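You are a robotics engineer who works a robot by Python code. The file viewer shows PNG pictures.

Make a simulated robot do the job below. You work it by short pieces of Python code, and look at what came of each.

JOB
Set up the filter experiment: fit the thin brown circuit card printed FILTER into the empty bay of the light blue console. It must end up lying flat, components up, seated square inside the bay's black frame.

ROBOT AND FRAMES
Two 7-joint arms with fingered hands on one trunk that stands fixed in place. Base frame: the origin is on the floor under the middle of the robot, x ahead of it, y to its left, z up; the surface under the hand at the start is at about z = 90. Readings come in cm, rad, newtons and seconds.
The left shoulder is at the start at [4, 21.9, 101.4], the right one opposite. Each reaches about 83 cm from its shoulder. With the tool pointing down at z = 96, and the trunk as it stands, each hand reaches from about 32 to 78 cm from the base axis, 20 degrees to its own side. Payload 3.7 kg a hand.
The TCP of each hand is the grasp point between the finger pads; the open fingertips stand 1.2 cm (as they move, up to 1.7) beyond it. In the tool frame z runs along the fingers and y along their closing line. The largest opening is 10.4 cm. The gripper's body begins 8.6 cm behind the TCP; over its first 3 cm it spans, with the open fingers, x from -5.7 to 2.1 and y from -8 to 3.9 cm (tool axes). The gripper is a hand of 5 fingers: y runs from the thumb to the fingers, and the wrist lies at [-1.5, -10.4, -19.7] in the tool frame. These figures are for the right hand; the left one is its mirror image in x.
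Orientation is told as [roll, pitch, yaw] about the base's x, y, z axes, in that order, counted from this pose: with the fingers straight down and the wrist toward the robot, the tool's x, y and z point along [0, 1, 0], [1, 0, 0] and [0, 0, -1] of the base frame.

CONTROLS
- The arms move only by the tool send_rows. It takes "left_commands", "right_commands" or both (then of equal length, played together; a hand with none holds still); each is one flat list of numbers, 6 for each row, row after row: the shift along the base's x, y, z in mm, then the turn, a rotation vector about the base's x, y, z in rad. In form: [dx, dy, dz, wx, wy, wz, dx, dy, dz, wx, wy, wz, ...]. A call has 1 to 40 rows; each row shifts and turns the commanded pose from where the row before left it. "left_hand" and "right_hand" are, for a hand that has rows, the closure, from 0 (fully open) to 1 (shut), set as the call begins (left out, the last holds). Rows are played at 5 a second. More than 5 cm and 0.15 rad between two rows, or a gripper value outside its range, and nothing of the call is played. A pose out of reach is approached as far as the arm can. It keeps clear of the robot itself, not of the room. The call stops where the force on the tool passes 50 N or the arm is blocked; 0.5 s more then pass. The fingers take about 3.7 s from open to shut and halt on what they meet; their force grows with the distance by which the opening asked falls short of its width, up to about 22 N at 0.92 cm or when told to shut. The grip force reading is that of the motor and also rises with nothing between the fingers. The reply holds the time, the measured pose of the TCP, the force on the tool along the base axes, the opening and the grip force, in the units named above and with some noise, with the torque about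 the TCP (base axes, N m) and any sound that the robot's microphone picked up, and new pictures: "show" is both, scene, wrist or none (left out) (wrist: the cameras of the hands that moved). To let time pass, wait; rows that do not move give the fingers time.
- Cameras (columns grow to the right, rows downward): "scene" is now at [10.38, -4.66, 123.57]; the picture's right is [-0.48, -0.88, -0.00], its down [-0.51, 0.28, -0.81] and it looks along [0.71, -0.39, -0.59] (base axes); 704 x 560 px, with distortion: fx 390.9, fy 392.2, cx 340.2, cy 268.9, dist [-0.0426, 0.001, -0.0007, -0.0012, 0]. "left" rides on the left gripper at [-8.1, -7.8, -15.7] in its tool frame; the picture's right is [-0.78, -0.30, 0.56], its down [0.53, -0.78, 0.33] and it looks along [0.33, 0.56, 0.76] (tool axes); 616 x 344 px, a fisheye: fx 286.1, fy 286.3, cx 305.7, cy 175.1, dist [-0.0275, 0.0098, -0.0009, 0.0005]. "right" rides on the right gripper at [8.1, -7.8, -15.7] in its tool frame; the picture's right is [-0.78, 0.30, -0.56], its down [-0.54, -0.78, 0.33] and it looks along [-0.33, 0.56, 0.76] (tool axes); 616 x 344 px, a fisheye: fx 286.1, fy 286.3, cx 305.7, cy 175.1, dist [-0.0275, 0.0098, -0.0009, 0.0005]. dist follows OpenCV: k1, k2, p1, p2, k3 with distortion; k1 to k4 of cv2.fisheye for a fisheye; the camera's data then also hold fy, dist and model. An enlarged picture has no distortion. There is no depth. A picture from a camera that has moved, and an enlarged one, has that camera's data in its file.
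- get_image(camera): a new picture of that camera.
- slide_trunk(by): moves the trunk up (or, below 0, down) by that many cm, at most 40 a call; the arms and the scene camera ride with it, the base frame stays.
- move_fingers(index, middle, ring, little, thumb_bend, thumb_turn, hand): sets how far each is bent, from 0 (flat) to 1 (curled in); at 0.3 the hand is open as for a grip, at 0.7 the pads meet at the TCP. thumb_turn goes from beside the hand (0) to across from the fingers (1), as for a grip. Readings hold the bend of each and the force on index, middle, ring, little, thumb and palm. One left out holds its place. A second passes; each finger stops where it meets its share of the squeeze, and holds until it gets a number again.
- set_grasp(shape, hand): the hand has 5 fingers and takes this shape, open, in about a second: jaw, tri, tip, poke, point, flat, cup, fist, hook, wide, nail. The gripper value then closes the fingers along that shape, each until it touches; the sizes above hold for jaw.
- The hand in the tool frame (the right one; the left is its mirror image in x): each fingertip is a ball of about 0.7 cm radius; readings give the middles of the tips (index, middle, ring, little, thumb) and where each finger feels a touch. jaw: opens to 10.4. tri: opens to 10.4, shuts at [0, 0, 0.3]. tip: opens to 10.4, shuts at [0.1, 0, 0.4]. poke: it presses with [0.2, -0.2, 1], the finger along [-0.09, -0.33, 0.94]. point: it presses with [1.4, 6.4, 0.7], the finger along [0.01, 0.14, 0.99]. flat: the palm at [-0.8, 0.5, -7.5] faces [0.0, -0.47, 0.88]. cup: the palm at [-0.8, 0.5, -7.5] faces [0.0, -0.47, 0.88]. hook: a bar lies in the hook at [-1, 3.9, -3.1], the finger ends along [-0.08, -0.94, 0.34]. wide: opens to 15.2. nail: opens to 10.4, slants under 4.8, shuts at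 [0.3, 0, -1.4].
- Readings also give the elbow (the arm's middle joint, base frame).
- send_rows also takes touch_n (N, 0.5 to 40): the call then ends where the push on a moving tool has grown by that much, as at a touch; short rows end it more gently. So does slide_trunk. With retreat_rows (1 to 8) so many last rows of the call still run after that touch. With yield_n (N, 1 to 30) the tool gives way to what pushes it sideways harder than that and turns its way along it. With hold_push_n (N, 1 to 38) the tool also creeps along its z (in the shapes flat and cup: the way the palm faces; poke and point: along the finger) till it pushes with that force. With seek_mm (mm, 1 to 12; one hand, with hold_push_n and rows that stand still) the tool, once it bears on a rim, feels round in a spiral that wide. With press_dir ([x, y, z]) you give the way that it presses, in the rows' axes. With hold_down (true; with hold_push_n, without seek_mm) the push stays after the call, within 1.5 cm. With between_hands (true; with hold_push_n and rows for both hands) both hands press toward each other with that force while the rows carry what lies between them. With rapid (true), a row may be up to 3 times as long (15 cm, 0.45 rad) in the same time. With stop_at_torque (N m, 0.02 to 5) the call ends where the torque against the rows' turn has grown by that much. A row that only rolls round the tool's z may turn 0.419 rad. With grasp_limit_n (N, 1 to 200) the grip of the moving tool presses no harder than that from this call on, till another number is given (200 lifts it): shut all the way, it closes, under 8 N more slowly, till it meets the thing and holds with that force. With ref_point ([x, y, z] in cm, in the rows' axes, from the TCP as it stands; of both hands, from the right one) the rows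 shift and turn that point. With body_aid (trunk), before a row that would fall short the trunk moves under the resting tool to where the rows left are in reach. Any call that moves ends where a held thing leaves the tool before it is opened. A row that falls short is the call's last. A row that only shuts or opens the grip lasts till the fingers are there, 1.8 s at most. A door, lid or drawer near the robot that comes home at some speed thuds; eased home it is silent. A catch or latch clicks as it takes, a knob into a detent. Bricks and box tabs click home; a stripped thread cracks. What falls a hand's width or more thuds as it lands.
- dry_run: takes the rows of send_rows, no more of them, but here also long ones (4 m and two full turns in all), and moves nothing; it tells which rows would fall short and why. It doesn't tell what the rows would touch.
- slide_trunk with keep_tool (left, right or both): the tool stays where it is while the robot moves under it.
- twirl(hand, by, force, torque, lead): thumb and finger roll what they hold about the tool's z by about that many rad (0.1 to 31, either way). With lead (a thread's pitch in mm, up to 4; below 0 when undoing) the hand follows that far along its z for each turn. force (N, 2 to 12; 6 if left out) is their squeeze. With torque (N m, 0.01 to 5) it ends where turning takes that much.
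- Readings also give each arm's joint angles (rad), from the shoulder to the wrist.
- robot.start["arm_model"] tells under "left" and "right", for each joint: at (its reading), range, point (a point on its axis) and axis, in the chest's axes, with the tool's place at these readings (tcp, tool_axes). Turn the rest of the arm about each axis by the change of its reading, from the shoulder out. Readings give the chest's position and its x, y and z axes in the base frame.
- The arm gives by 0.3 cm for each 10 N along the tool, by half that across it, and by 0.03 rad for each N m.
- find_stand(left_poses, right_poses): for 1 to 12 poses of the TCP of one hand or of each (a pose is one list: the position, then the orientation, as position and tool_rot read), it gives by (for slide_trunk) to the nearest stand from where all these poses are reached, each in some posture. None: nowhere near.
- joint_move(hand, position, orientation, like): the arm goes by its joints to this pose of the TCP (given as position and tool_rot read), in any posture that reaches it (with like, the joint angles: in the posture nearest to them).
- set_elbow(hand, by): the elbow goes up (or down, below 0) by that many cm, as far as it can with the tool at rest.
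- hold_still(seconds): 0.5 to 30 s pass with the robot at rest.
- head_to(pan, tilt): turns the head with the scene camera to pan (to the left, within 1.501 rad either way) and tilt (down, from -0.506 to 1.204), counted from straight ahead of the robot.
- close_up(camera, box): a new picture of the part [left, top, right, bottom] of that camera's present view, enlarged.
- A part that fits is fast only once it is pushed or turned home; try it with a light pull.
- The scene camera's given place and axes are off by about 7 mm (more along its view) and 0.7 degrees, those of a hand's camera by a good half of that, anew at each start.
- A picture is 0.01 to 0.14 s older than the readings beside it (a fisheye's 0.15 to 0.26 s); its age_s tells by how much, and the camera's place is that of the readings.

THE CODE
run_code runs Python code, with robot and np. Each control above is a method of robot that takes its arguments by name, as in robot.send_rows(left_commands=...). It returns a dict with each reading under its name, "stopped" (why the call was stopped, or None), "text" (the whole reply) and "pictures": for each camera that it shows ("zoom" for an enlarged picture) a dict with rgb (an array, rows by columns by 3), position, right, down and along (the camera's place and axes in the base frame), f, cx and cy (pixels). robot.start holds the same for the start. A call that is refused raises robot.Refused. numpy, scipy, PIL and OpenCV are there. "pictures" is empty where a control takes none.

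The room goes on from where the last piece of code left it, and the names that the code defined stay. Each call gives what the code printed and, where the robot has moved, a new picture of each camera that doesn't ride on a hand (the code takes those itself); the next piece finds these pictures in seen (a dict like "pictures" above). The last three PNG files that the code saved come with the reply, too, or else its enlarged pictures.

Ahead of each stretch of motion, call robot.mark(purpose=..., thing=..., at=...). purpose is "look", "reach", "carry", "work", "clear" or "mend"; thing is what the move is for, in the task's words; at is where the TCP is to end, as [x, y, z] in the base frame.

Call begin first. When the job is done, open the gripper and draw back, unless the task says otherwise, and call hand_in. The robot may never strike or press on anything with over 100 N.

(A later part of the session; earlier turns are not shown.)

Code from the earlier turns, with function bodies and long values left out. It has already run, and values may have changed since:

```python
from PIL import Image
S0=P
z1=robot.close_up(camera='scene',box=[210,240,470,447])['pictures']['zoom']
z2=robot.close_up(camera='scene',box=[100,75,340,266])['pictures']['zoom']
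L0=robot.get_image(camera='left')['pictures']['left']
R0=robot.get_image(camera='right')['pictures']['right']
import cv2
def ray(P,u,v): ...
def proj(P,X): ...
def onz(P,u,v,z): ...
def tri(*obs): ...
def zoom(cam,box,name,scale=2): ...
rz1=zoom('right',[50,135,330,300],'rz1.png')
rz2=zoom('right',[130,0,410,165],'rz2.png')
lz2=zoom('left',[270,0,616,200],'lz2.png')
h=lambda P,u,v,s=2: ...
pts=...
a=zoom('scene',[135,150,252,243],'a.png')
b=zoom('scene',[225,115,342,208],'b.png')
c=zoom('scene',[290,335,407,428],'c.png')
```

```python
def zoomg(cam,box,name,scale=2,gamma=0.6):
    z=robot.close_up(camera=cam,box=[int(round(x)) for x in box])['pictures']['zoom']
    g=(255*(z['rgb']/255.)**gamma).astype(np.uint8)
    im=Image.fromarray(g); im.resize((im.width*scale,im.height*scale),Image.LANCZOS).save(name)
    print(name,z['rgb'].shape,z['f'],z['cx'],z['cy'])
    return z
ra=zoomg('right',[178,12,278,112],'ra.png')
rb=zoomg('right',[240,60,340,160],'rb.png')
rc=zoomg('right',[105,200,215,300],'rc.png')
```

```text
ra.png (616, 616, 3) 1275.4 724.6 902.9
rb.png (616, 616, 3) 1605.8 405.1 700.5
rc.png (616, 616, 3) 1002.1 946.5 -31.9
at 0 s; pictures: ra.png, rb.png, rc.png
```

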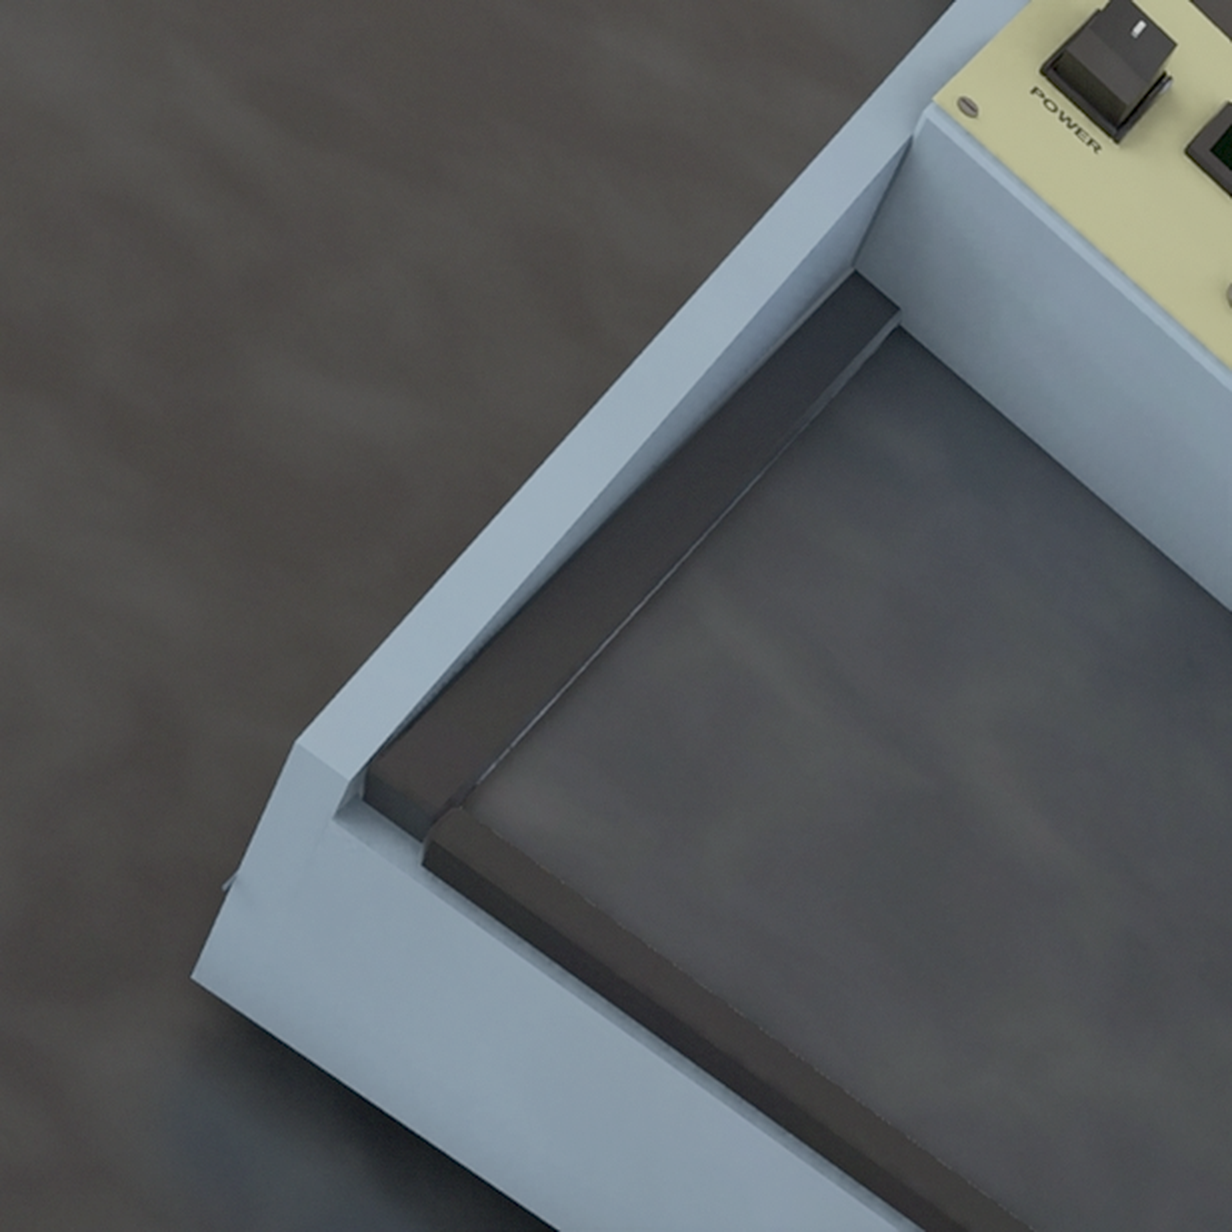

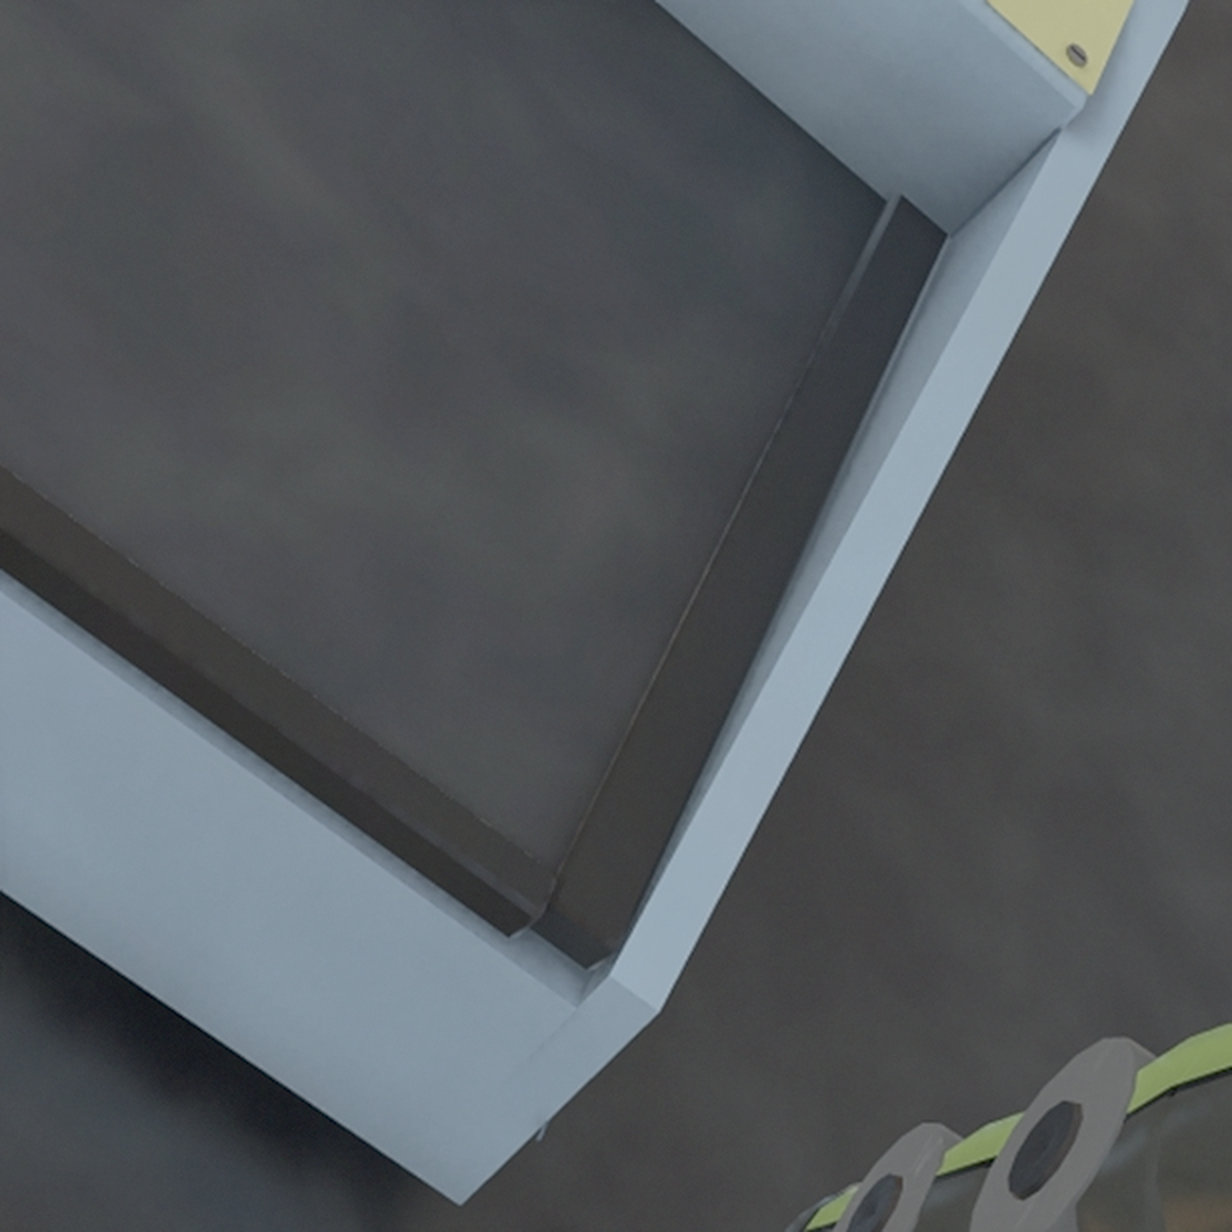

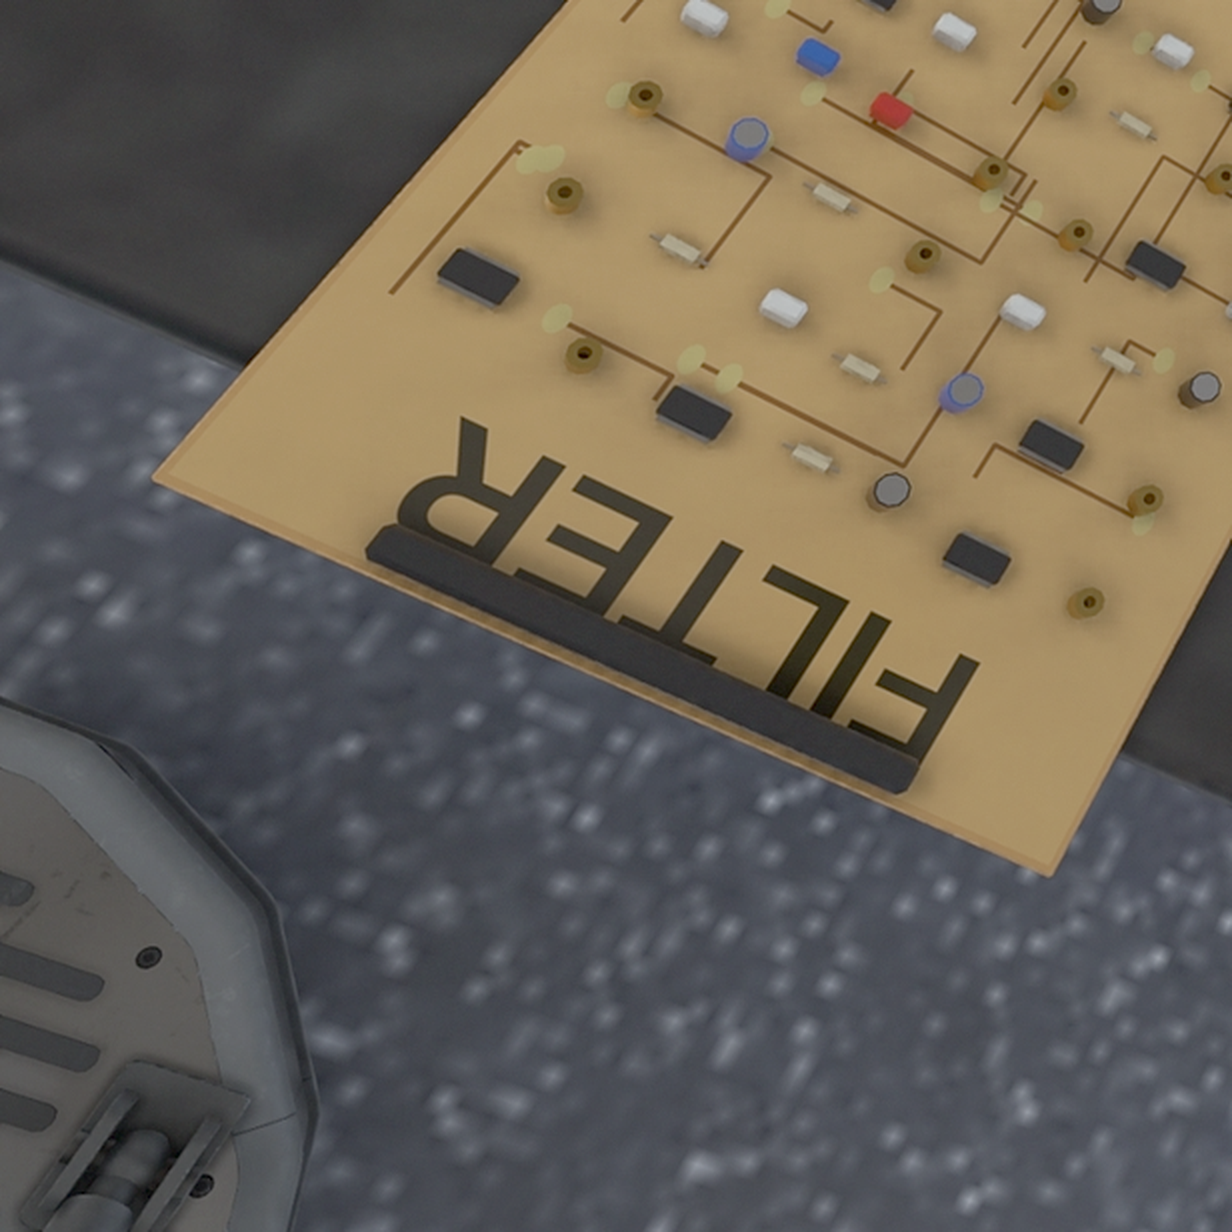

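```python
la=zoomg('left',[385,120,475,210],'la.png')
lb=zoomg('left',[490,45,560,115],'lb.png')
lc=zoomg('left',[335,0,465,90],'lc.png')
```

```text
la.png (616, 616, 3) 1518.0 -433.0 371.4
lb.png (616, 616, 3) 928.8 -721.8 767.4
lc.png (616, 616, 3) 956.8 -101.9 849.6
at 0 s; pictures: la.png, lb.png, lc.png
```

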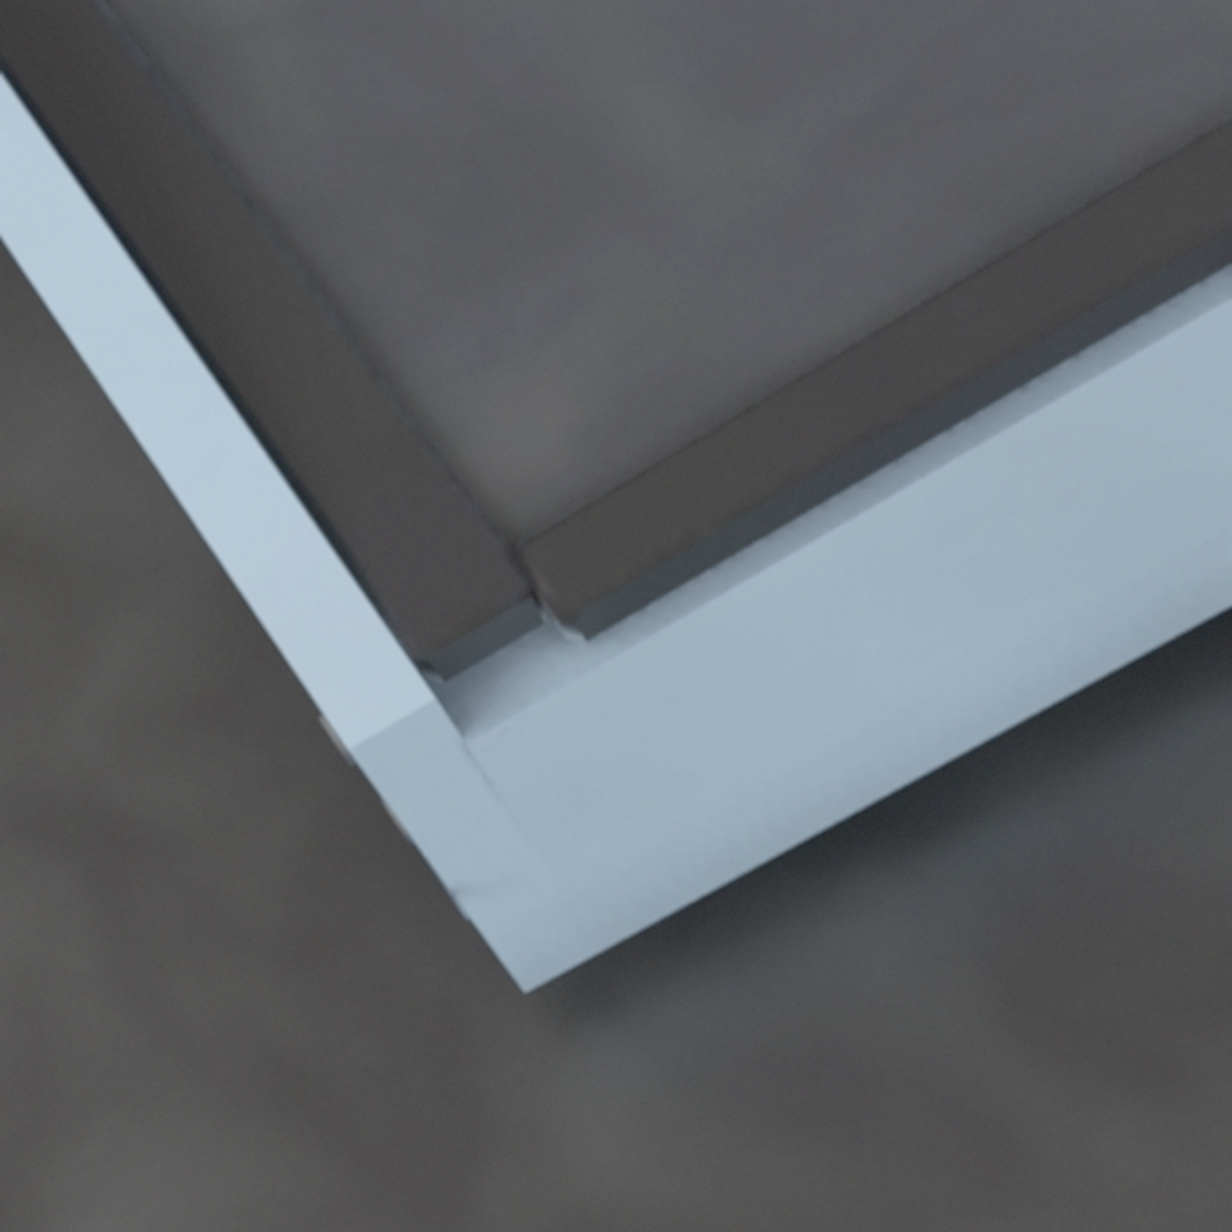

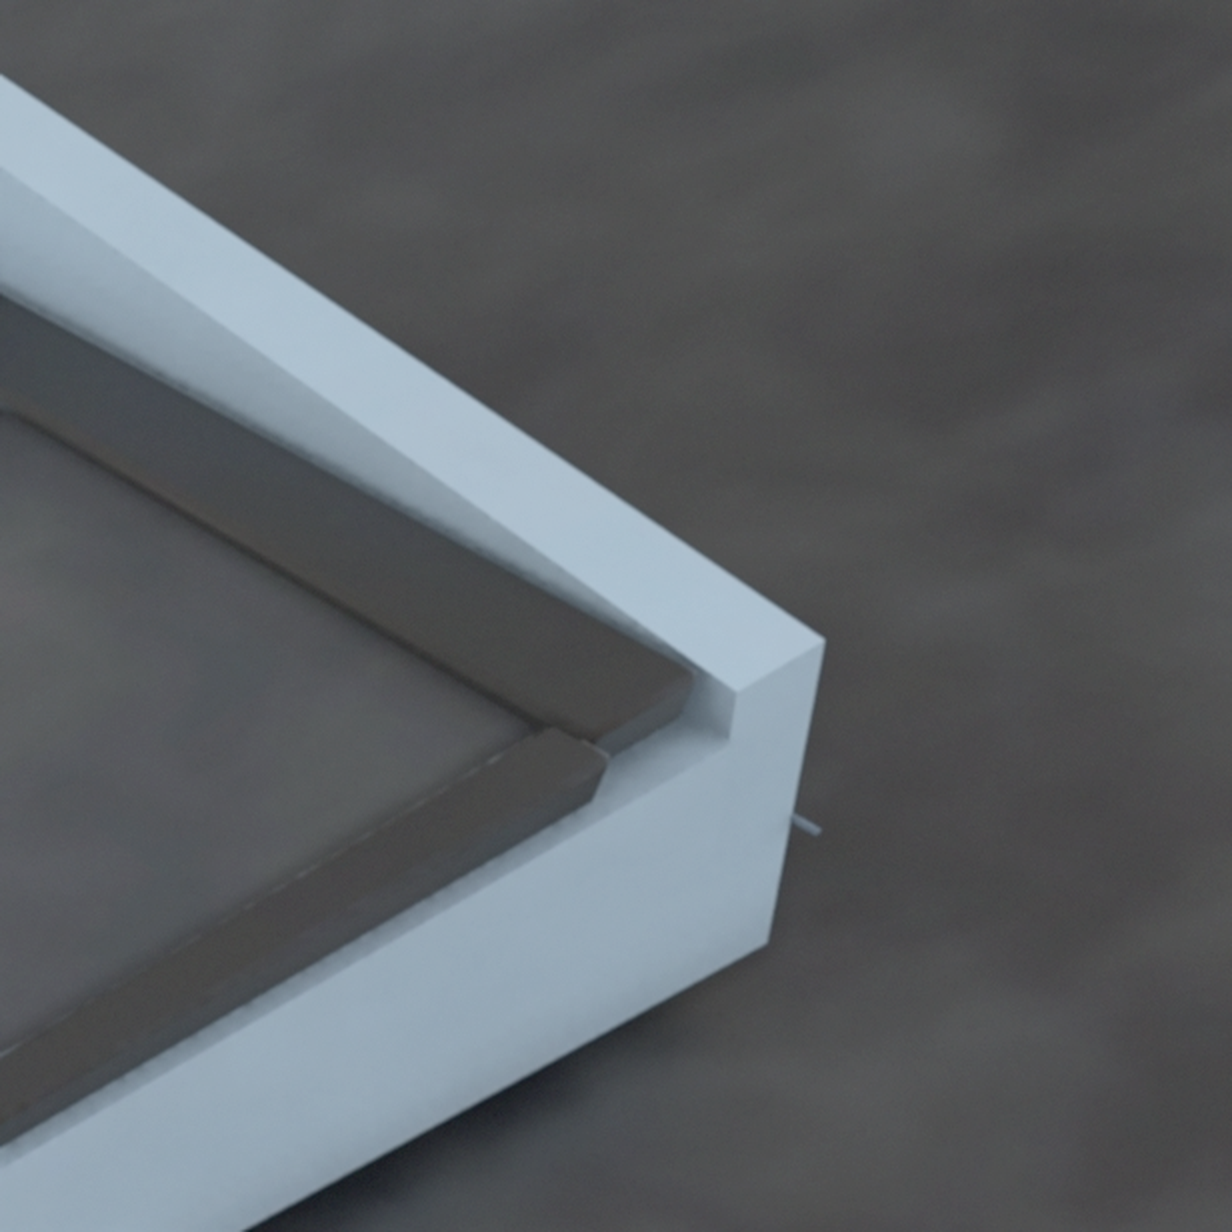

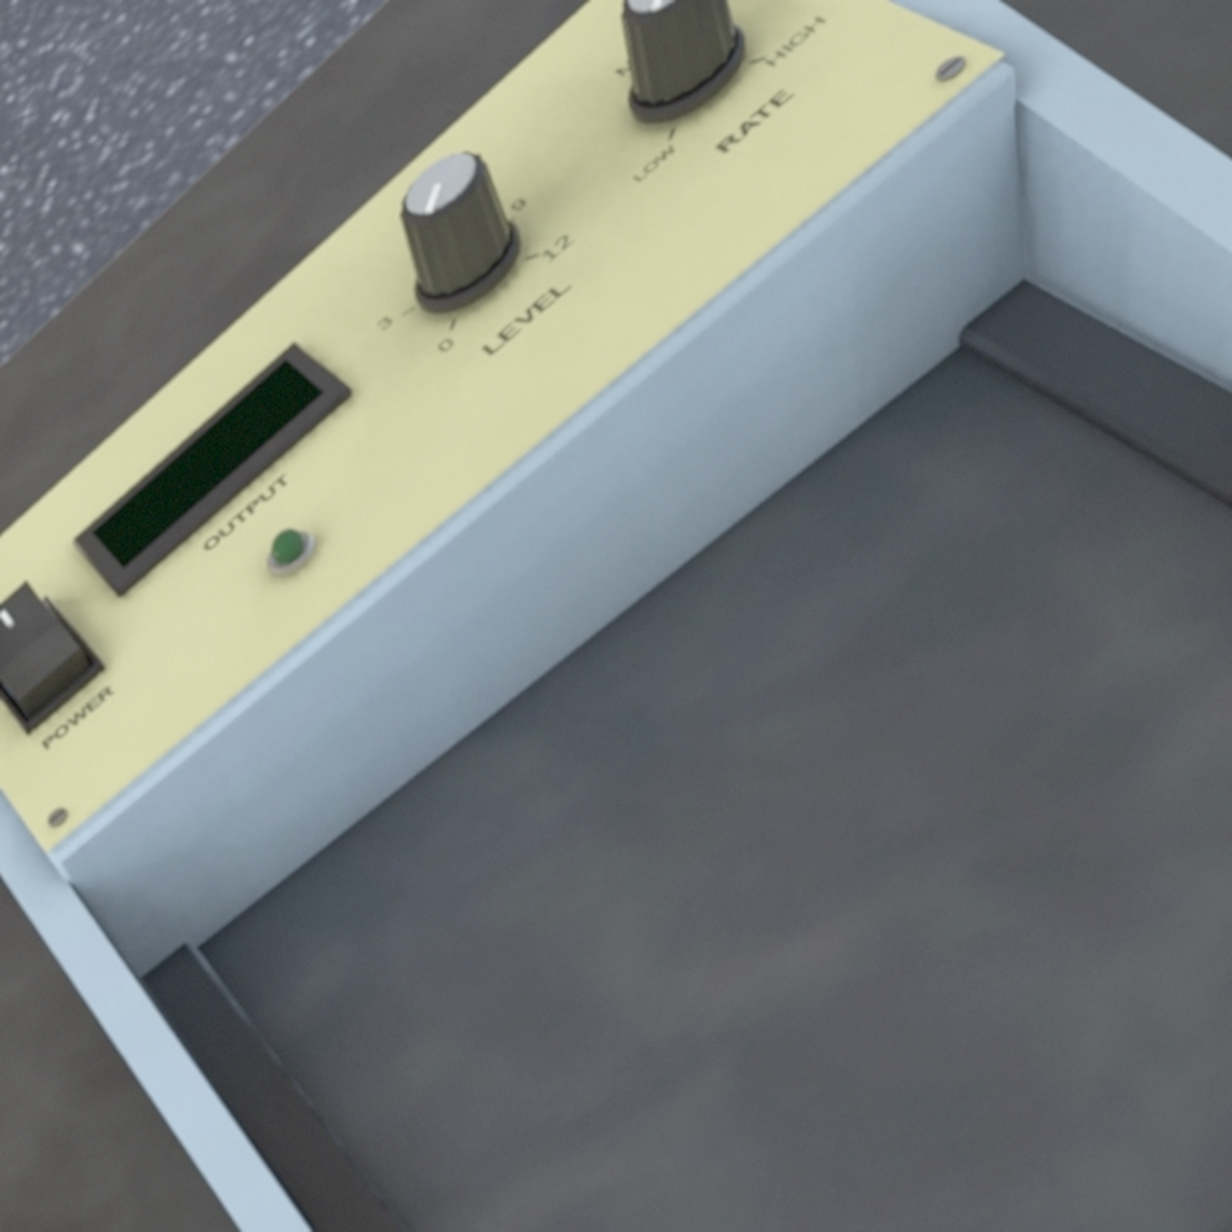

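```python
sa=zoomg('scene',[215,250,375,378],'sa.png')
sb=zoomg('scene',[265,300,465,460],'sb.png')
ld=zoomg('left',[485,225,585,335],'ld.png')
```

```text
sa.png (563, 704, 3) 1709.2 551.1 83.1
sb.png (563, 704, 3) 1353.1 263.6 -107.5
ld.png (616, 616, 3) 317.9 -65.8 -65.8
at 0 s; pictures: sa.png, sb.png, ld.png
```

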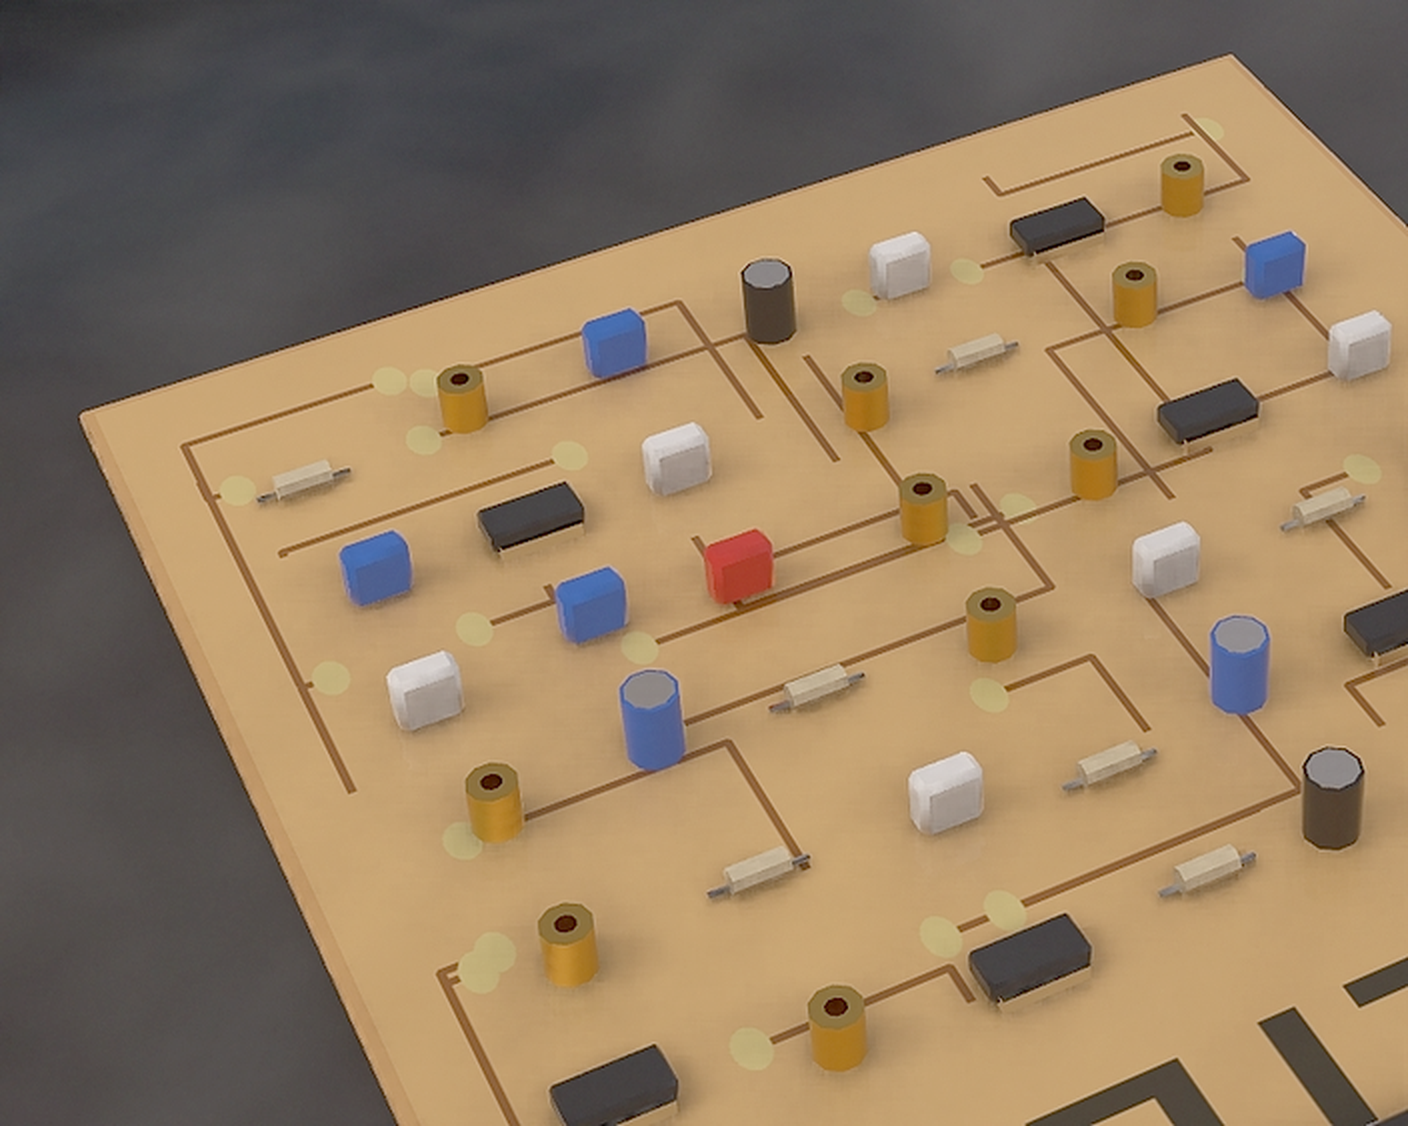

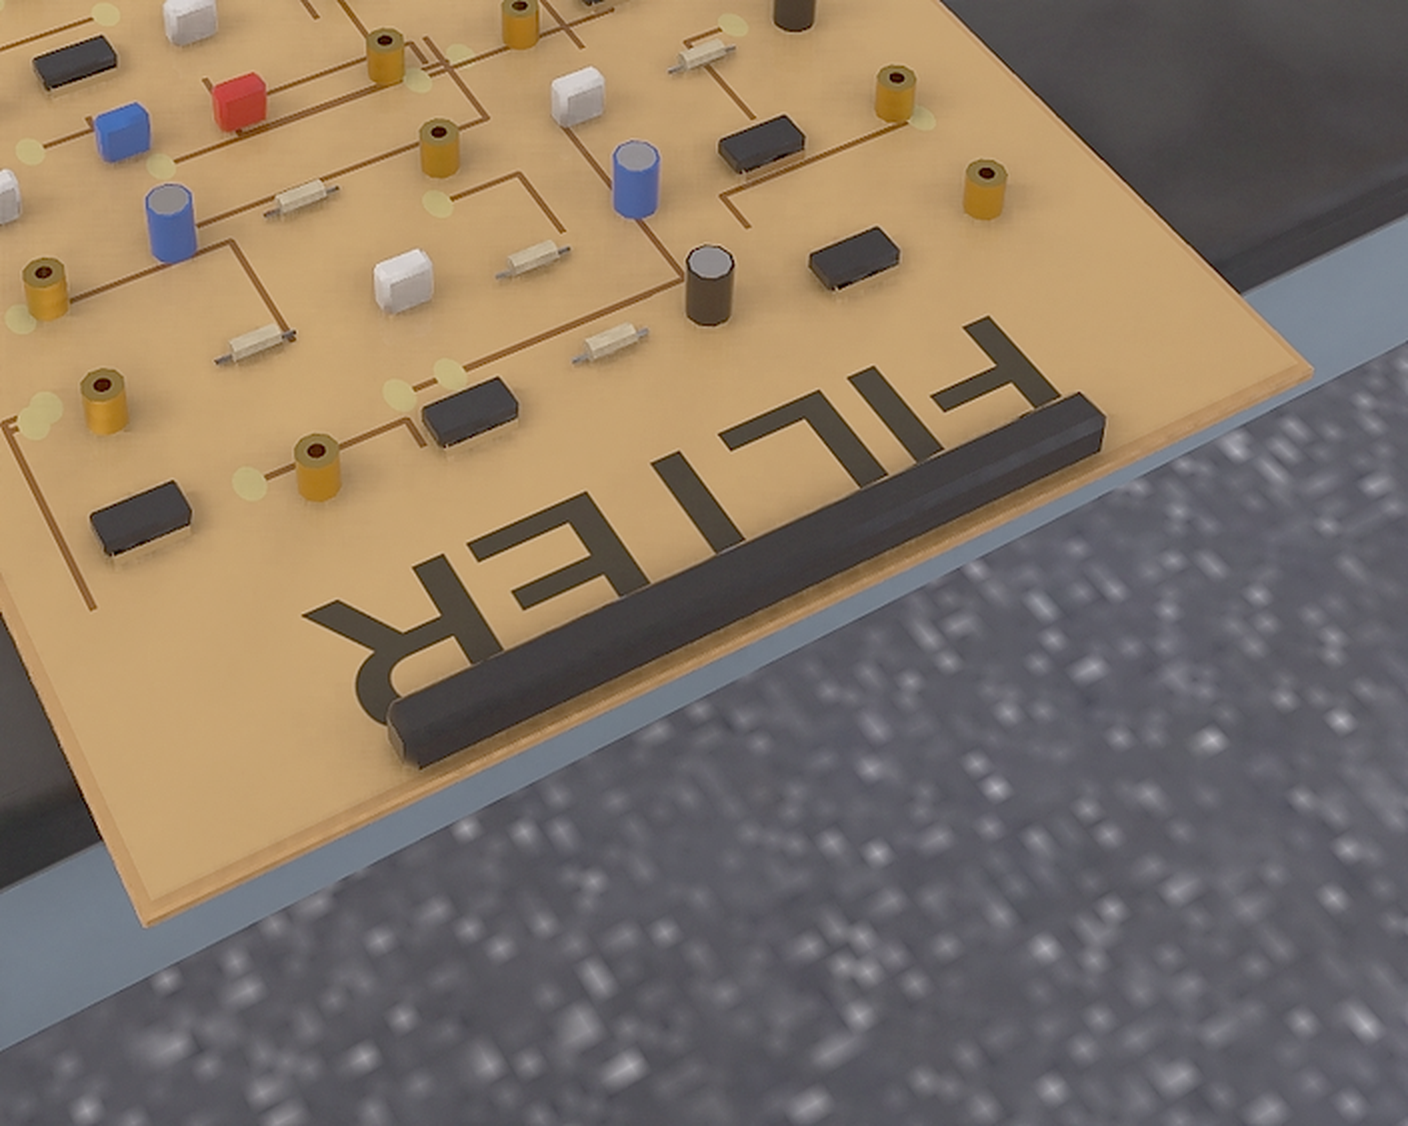

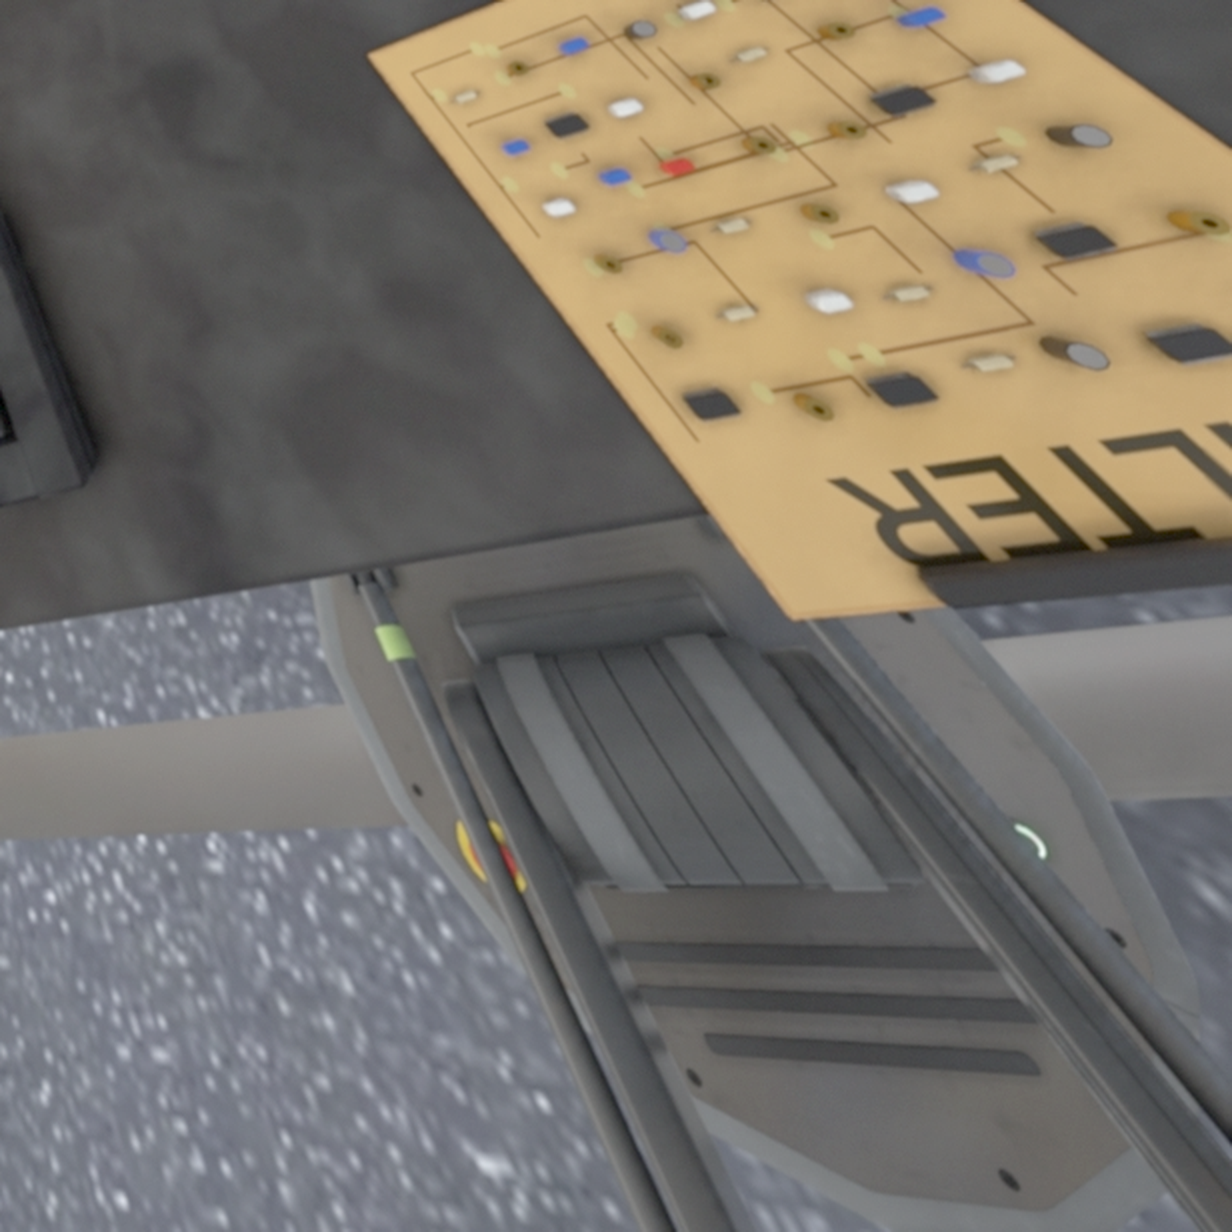

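```python
from scipy.optimize import least_squares
from scipy.spatial.transform import Rotation as Rot
for P in (S0,z1,z2,a,b,c,sa,sb): P['cam']='scene'
for P in (R0,rz1,rz2,ra,rb,rc): P['cam']='right'
for P in (L0,lz2,la,lb,lc,ld): P['cam']='left'
SA,SB,SC=a,b,c
obs={
'cFL':[h(sa,79,415),h(rz1,729,324),h(rz2,304,929),h(ld,367,54)],
'cFR':[h(sa,1232,54),h(rz1,985,485),h(rz2,605,1116),h(lz2,897,1147)],
'cNL':[h(sb,146,923),h(rc,152,479),h(ld,792,620)],
'cNR':[h(sb,1313,371),h(rc,1052,878)],
'cR':[h(sb,302,615),h(rc,462,417),h(ld,828,479),h(SC,214,645)],
'cE':[h(sb,586,491),h(rc,672,516),h(ld,1002,455),h(SC,706,431)],
'cF':[h(sb,989,316),h(rc,980,662)],
'cp1':[h(sb,250,483),h(rc,557,318),h(ld,764,392),h(sa,751,1048)],
'cp2':[h(sb,438,204),h(rc,882,279),h(ld,822,239),h(sa,988,694)],
'cp3':[h(sb,732,24),h(rc,1164,360),h(ld,1012,137),h(sa,1362,468)],
'cp4':[h(sa,639,647),h(rc,813,93),h(ld,636,188)],
'BL':[(z2,200,531),h(ra,191,976),h(la,526,993)],
'BR':[(z2,664,407),h(rb,461,1206),h(lb,768,943)],
'TL':[h(SA,193,728),h(ra,298,739),h(la,353,750)],
'TLi':[h(SA,300,706),h(ra,349,780),h(la,436,701)],
'TR':[h(SB,1155,690),h(rb,659,1012),h(lb,825,639)],
'TRi':[h(SB,1079,707),h(rb,611,975),h(lb,736,691)],
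'DL':[h(SA,329,790),h(ra,333,819),h(la,463,738)],
'DR':[h(SB,1087,782),h(rb,578,1007),h(lb,729,740)],
'railL':[h(SA,161,65),h(ra,899,308),h(lc,187,943)],
'railR':[h(SB,377,252),h(rb,903,195)],
'railRo':[h(SB,455,239),h(rb,948,234),h(lc,1025,281)],
'floorL':[h(SA,182,86),h(ra,900,325),h(lc,200,947)],
'floorR':[h(SB,370,277),h(lc,961,346)],
'frL':[h(SA,484,736),h(ra,423,865),h(la,588,639)],
'frR':[h(SB,959,794),h(rb,511,938),h(lb,592,800)],
'ftL':[h(SA,446,621),h(ra,461,808),h(la,526,548)],
'ftR':[h(SB,920,695),h(lb,553,728)],
'scrL':[(z2,106,158.5),h(ra,967,106),h(lc,58,817)],
'scrR':[(z2,459,109),h(rb,1076,54),h(lc,951,69)],
'backL':[(z2,60,123),h(rz2,671,326),h(lz2,103,855)],
'backR':[(z2,436,76),h(rz2,938,582),h(lz2,347,633)],
}
CAMS=['scene','right','left']
corr={k:np.zeros(6) for k in CAMS}
def fix(P,cr=None):
    e=(cr or corr)[P['cam']]
    R=np.array([P['right'],P['down'],P['along']],float).T
    R2=R@Rot.from_rotvec(e[3:]).as_matrix()
    Q=dict(P);Q['position']=np.array(P['position'])+R@e[:3];Q['right'],Q['down'],Q['along']=R2.T
    return Q
same=[['cFL','cFR','cNL','cNR','cR','cE','cF','cp1','cp2','cp3','cp4'],['BL','BR'],['TL','TLi','TR','TRi'],['DL','DR'],['railL','railR','railRo'],['frL','frR'],['ftL','ftR'],['scrL','scrR'],['backL','backR']]
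def BA(obs,same,extra=None):
    names=list(obs)
    X0=np.array([tri(*obs[n])[0] for n in names])
    def res(p):
        cr={k:p[6*i:6*i+6] for i,k in enumerate(CAMS)};X=dict(zip(names,p[18:].reshape(-1,3)));r=[];cache={}
        for n in names:
            for P,u,v in obs[n]:
                if id(P) not in cache: cache[id(P)]=fix(P,cr)
                r+=list((proj(cache[id(P)],X[n])[0]-[u,v])/max(0.7,P['f']*0.0007))
        for g in same:
            zs=np.array([X[n][2] for n in g]); r+=list((zs-zs.mean())/0.04)
        for k in CAMS:
            s=1 if k=='scene' else 0.55
            r+=list(cr[k][:3]/(np.array([.4,.4,.7])*s))+list(cr[k][3:]/(0.008*s))
        if extra: r+=extra(X)
        return np.array(r)
    sol=least_squares(res,np.r_[np.zeros(18),X0.ravel()],x_scale='jac')
    C=np.sqrt(np.diag(np.linalg.inv(sol.jac.T@sol.jac)))
    cr={k:sol.x[6*i:6*i+6] for i,k in enumerate(CAMS)};X=dict(zip(names,sol.x[18:].reshape(-1,3)))
    print('rms',np.sqrt(np.mean(sol.fun**2)))
    for k in CAMS: print(k,cr[k][:3],np.degrees(cr[k][3:]))
    for i,n in enumerate(names): print(n,X[n],C[18+3*i:21+3*i],tri(*[(fix(P,cr),u,v) for P,u,v in obs[n]])[1])
    return cr,X
corr,X=BA(obs,same)
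d=lambda p,q:np.linalg.norm(X[p]-X[q])
print(d('cFL','cFR'),d('cNL','cNR'),d('cFL','cNL'),d('cFR','cNR'))
```

```text
rms 0.4590924193644977
scene [0.11 0.47 0.35] [-0.08  0.17  0.81]
right [ 0.21 -0.32 -0.17] [ 0.23  0.38 -0.14]
left [ 0.15  0.19 -0.09] [ 0.09  0.06 -0.11]
cFL [ 52.23 -10.17  90.13] [0.29 0.18 0.54] [0.03, 0.01, 0.04, 0.02]
cFR [ 51.85 -30.04  90.14] [0.29 0.26 0.54] [0.01, 0.03, 0.06, 0.02]
cNL [30.39 -9.8  90.13] [0.21 0.17 0.54] [0.02, 0.02, 0.04]
cNR [ 30.01 -29.63  90.15] [0.22 0.25 0.54] [0.02, 0.02]
cR [ 33.69 -13.65  90.19] [0.21 0.17 0.53] [0.02, 0.01, 0.04, 0.02]
cE [ 33.59 -18.35  90.2 ] [0.21 0.18 0.53] [0.01, 0.03, 0.01, 0.03]
cF [ 33.46 -25.81  90.17] [0.21 0.22 0.54] [0.02, 0.02]
cp1 [ 36.27 -13.98  90.19] [0.21 0.17 0.53] [0.0, 0.02, 0.02, 0.01]
cp2 [ 40.17 -19.24  90.18] [0.22 0.19 0.54] [0.02, 0.01, 0.01, 0.01]
cp3 [ 41.56 -26.09  90.19] [0.23 0.22 0.54] [0.01, 0.0, 0.0, 0.01]
cp4 [ 43.36 -15.51  90.17] [0.23 0.18 0.54] [0.01, 0.03, 0.03]
BL [64.02 -5.04 91.49] [0.37 0.2  0.53] [0.02, 0.01, 0.01]
BR [ 64.09 -31.64  91.48] [0.38 0.28 0.53] [0.03, 0.03, 0.01]
TL [65.53 -5.05 98.23] [0.38 0.2  0.47] [0.02, 0.04, 0.03]
TLi [65.52 -6.21 98.21] [0.38 0.2  0.47] [0.0, 0.01, 0.01]
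TR [ 65.64 -31.66  98.2 ] [0.39 0.28 0.47] [0.01, 0.02, 0.01]
TRi [ 65.65 -30.48  98.19] [0.39 0.27 0.47] [0.02, 0.01, 0.02]
DL [65.35 -6.23 97.16] [0.38 0.2  0.48] [0.01, 0.02, 0.02]
DR [ 65.42 -30.47  97.17] [0.39 0.27 0.48] [0.02, 0.03, 0.01]
railL [89.41 -7.73 98.36] [0.63 0.23 0.49] [0.01, 0.02, 0.03]
railR [ 89.52 -28.81  98.35] [0.64 0.29 0.49] [0.0, 0.0]
railRo [ 89.48 -30.15  98.35] [0.63 0.3  0.49] [0.03, 0.02, 0.04]
floorL [89.34 -7.95 98.03] [0.63 0.23 0.49] [0.02, 0.02, 0.04]
floorR [ 89.5  -28.64  97.97] [0.64 0.29 0.49] [0.01, 0.01]
frL [65.6  -8.09 97.3 ] [0.38 0.19 0.48] [0.01, 0.02, 0.01]
frR [ 65.66 -28.66  97.31] [0.39 0.25 0.48] [0.02, 0.02, 0.01]
ftL [66.58 -8.09 98.39] [0.39 0.19 0.47] [0.01, 0.01, 0.01]
ftR [ 66.64 -28.6   98.41] [0.4  0.26 0.47] [0.0, 0.0]
scrL [ 90.59  -6.83 103.24] [0.64 0.23 0.44] [0.01, 0.02, 0.02]
scrR [ 90.63 -29.66 103.24] [0.64 0.3  0.44] [0.01, 0.01, 0.01]
backL [102.09  -4.97 103.09] [0.8  0.27 0.46] [0.04, 0.04, 0.03]
backR [102.14 -31.7  103.08] [0.81 0.34 0.46] [0.07, 0.07, 0.01]
19.868533084971205 19.826290283614977 21.844249061920678 21.84562370361359
at 0 s; pictures: none, as the robot has not moved
```

```python
F=lambda P,u,v:(fix(P),)+h(P,u,v)[1:]
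for z in (90,89,88):
    print(z,'table edge rc',onz(*F(rc,243,370),z),onz(*F(rc,1122,750),z),onz(*F(rc,0,260),z))
print('ld',onz(*F(ld,708,516),89.9),onz(*F(ld,0,630),89.9))
def onx(P,u,v,x):
    o,d=ray(P,u,v); return o+d*(x-o[0])/d[0]
print('top lower edge',onx(*F(sb,103,843),33.1),'apron lower',onx(*F(sb,0,1050),33.5), 'top upper', onz(*F(sb,80,790),90))
print('bar base near L,R',onz(*F(sb,420,768),90.18),onz(*F(sb,1102,449),90.18))
print('bar top far R',tri(F(sb,1081,393),F(rc,919,762)),'bar top far L',tri(F(sb,396,702),F(rc,392,525)))
print('bar near top rc',onz(*F(rc,368,557),90.9),onz(*F(rc,898,794),90.9))
for th in (15,20):
    p=-np.radians(90-th)
    print(robot.find_stand(right_poses=[[26,-19.7,91,0,p,0],[31.9,-19.7,90.4,0,p,0],[33,-19.7,104,0,p,0],[64.3,-18.3,98.6,0,-np.radians(62),0],[67,-18.3,99.5,0,-np.radians(45),0]])['text'])
```

```text
90 table edge rc [32.83 -9.78 90.  ] [ 33.02 -29.79  90.  ] [32.86 -5.15 90.  ]
89 table edge rc [32.94 -9.64 89.  ] [ 33.14 -30.02  89.  ] [32.98 -4.92 89.  ]
88 table edge rc [33.06 -9.5  88.  ] [ 33.25 -30.25  88.  ] [33.09 -4.69 88.  ]
ld [33.16 -9.65 89.9 ] [33.13 23.39 89.9 ]
top lower edge [ 33.1  -10.08  88.03] apron lower [33.5  -8.09 83.63] top upper [32.73 -9.8  90.  ]
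bar base near L,R [ 30.62 -13.98  90.18] [ 30.39 -25.67  90.18]
bar top far R (array([ 31.02, -25.62,  90.87]), [0.04, 0.04]) bar top far L (array([ 31.22, -13.92,  90.97]), [0.03, 0.03])
bar near top rc [ 30.55 -13.9   90.9 ] [ 30.31 -25.53  90.9 ]
by: 20.0
by: None
at 0 s; pictures: scene
```

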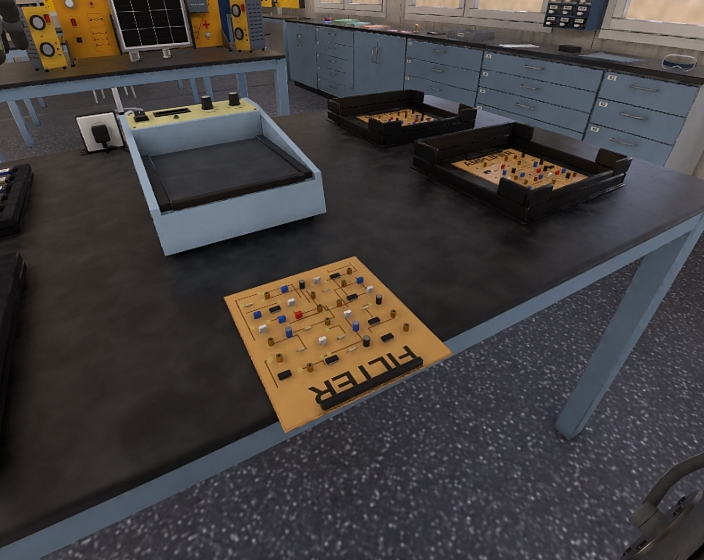

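```python
AM=robot.start['arm_model']
R00=np.array([[0,1,0],[1,0,0],[0,0,-1.]]).T
def Rtool(rpy): return Rot.from_euler('xyz',rpy).as_matrix()@R00
def rpy(R): return Rot.from_matrix(R@R00.T).as_euler('xyz')
def FK(q,side='right',chest=np.array([0.13,-0.09,101.46])):
    m=AM[side];R=np.eye(3);t=np.zeros(3);pts=[]
    for i in range(7):
        p=np.array(m['point'][i]);ax=np.array(m['axis'][i]);ax=ax/np.linalg.norm(ax)
        pts.append(R@p+t+chest)
        Ri=Rot.from_rotvec(ax*(q[i]-m['at'][i])).as_matrix()
        t=t+R@(p-Ri@p);R=R@Ri
    return R@np.array(m['tcp'])+t+chest,R@np.array(m['tool_axes']).T,pts
def IK(p,R,q0,side='right',dz=0,w=0.01):
    m=AM[side];lo,hi=np.array(m['range']).T;ch=np.array([0.13,-0.09,101.46+dz])
    def r(q):
        a,b,_=FK(q,side,ch);return np.r_[a-p,20*Rot.from_matrix(b@R.T).as_rotvec(),w*(q-q0)]
    s=least_squares(r,np.clip(q0,lo+.02,hi-.02),bounds=(lo,hi),max_nfev=60)
    return s.x,np.linalg.norm(s.fun[:6]),FK(s.x,side,ch)[2]
rng=np.random.default_rng(0)
def sols(p,R,side='right',dz=0,n=14):
    lo,hi=np.array(AM[side]['range']).T
    for i in range(n):
        q,e,pts=IK(np.array(p),R,lo+(hi-lo)*rng.random(7),side,dz)
        if e<0.1: print(q,'elbow',pts[3],'wrist',pts[5])
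sols([31.9,-19.7,90.4],Rtool([0,-np.radians(72),0]),dz=20)
for th in (10,15,20,25,30):
    p=-np.radians(90-th)
    print(th,[robot.find_stand(right_poses=[x+[0,p,0]])['by'] for x in ([26,-19.7,91],[28,-19.7,91],[28,-19.7,96],[31.9,-19.7,90.4],[33,-19.7,97],[33,-19.7,104],[40,-19.7,104],[64.3,-18.3,98.6])])
```

```text
[ 0.67  0.83 -2.21  2.04  1.62  2.01 -1.12] elbow [ 17.18 -44.26 103.21] wrist [  9.91 -21.2   86.55]
[-0.75 -0.38  0.26  2.04 -0.66  0.79  0.56] elbow [-14.72 -10.62  98.5 ] wrist [  9.91 -21.21  86.56]
[-0.74 -0.4   0.27  2.04  2.45 -0.81 -2.56] elbow [-14.42 -10.    98.57] wrist [  9.91 -21.2   86.56]
[ 0.42  0.92 -1.88  2.04  1.51  1.81 -1.12] elbow [ 11.9  -45.9  102.29] wrist [  9.91 -21.2   86.55]
[ 0.5   0.9  -1.98  2.04 -1.6  -1.87  2.02] elbow [ 13.49 -45.55 102.57] wrist [  9.91 -21.21  86.56]
[-0.74 -0.4   0.27  2.04 -0.69  0.81  0.58] elbow [-14.41 -10.    98.57] wrist [  9.91 -21.21  86.56]
10 [10.0, 10.0, 20.0, 10.0, 20.0, 20.0, 20.0, 0.0]
15 [10.0, 10.0, 20.0, 10.0, 20.0, 20.0, -20.0, 0.0]
20 [10.0, 10.0, 20.0, 10.0, 20.0, None, -20.0, 0.0]
25 [20.0, 20.0, 20.0, 10.0, 20.0, None, -20.0, 0.0]
30 [20.0, 20.0, 20.0, 20.0, 20.0, -20.0, -20.0, 0.0]
at 0 s; pictures: scene
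```

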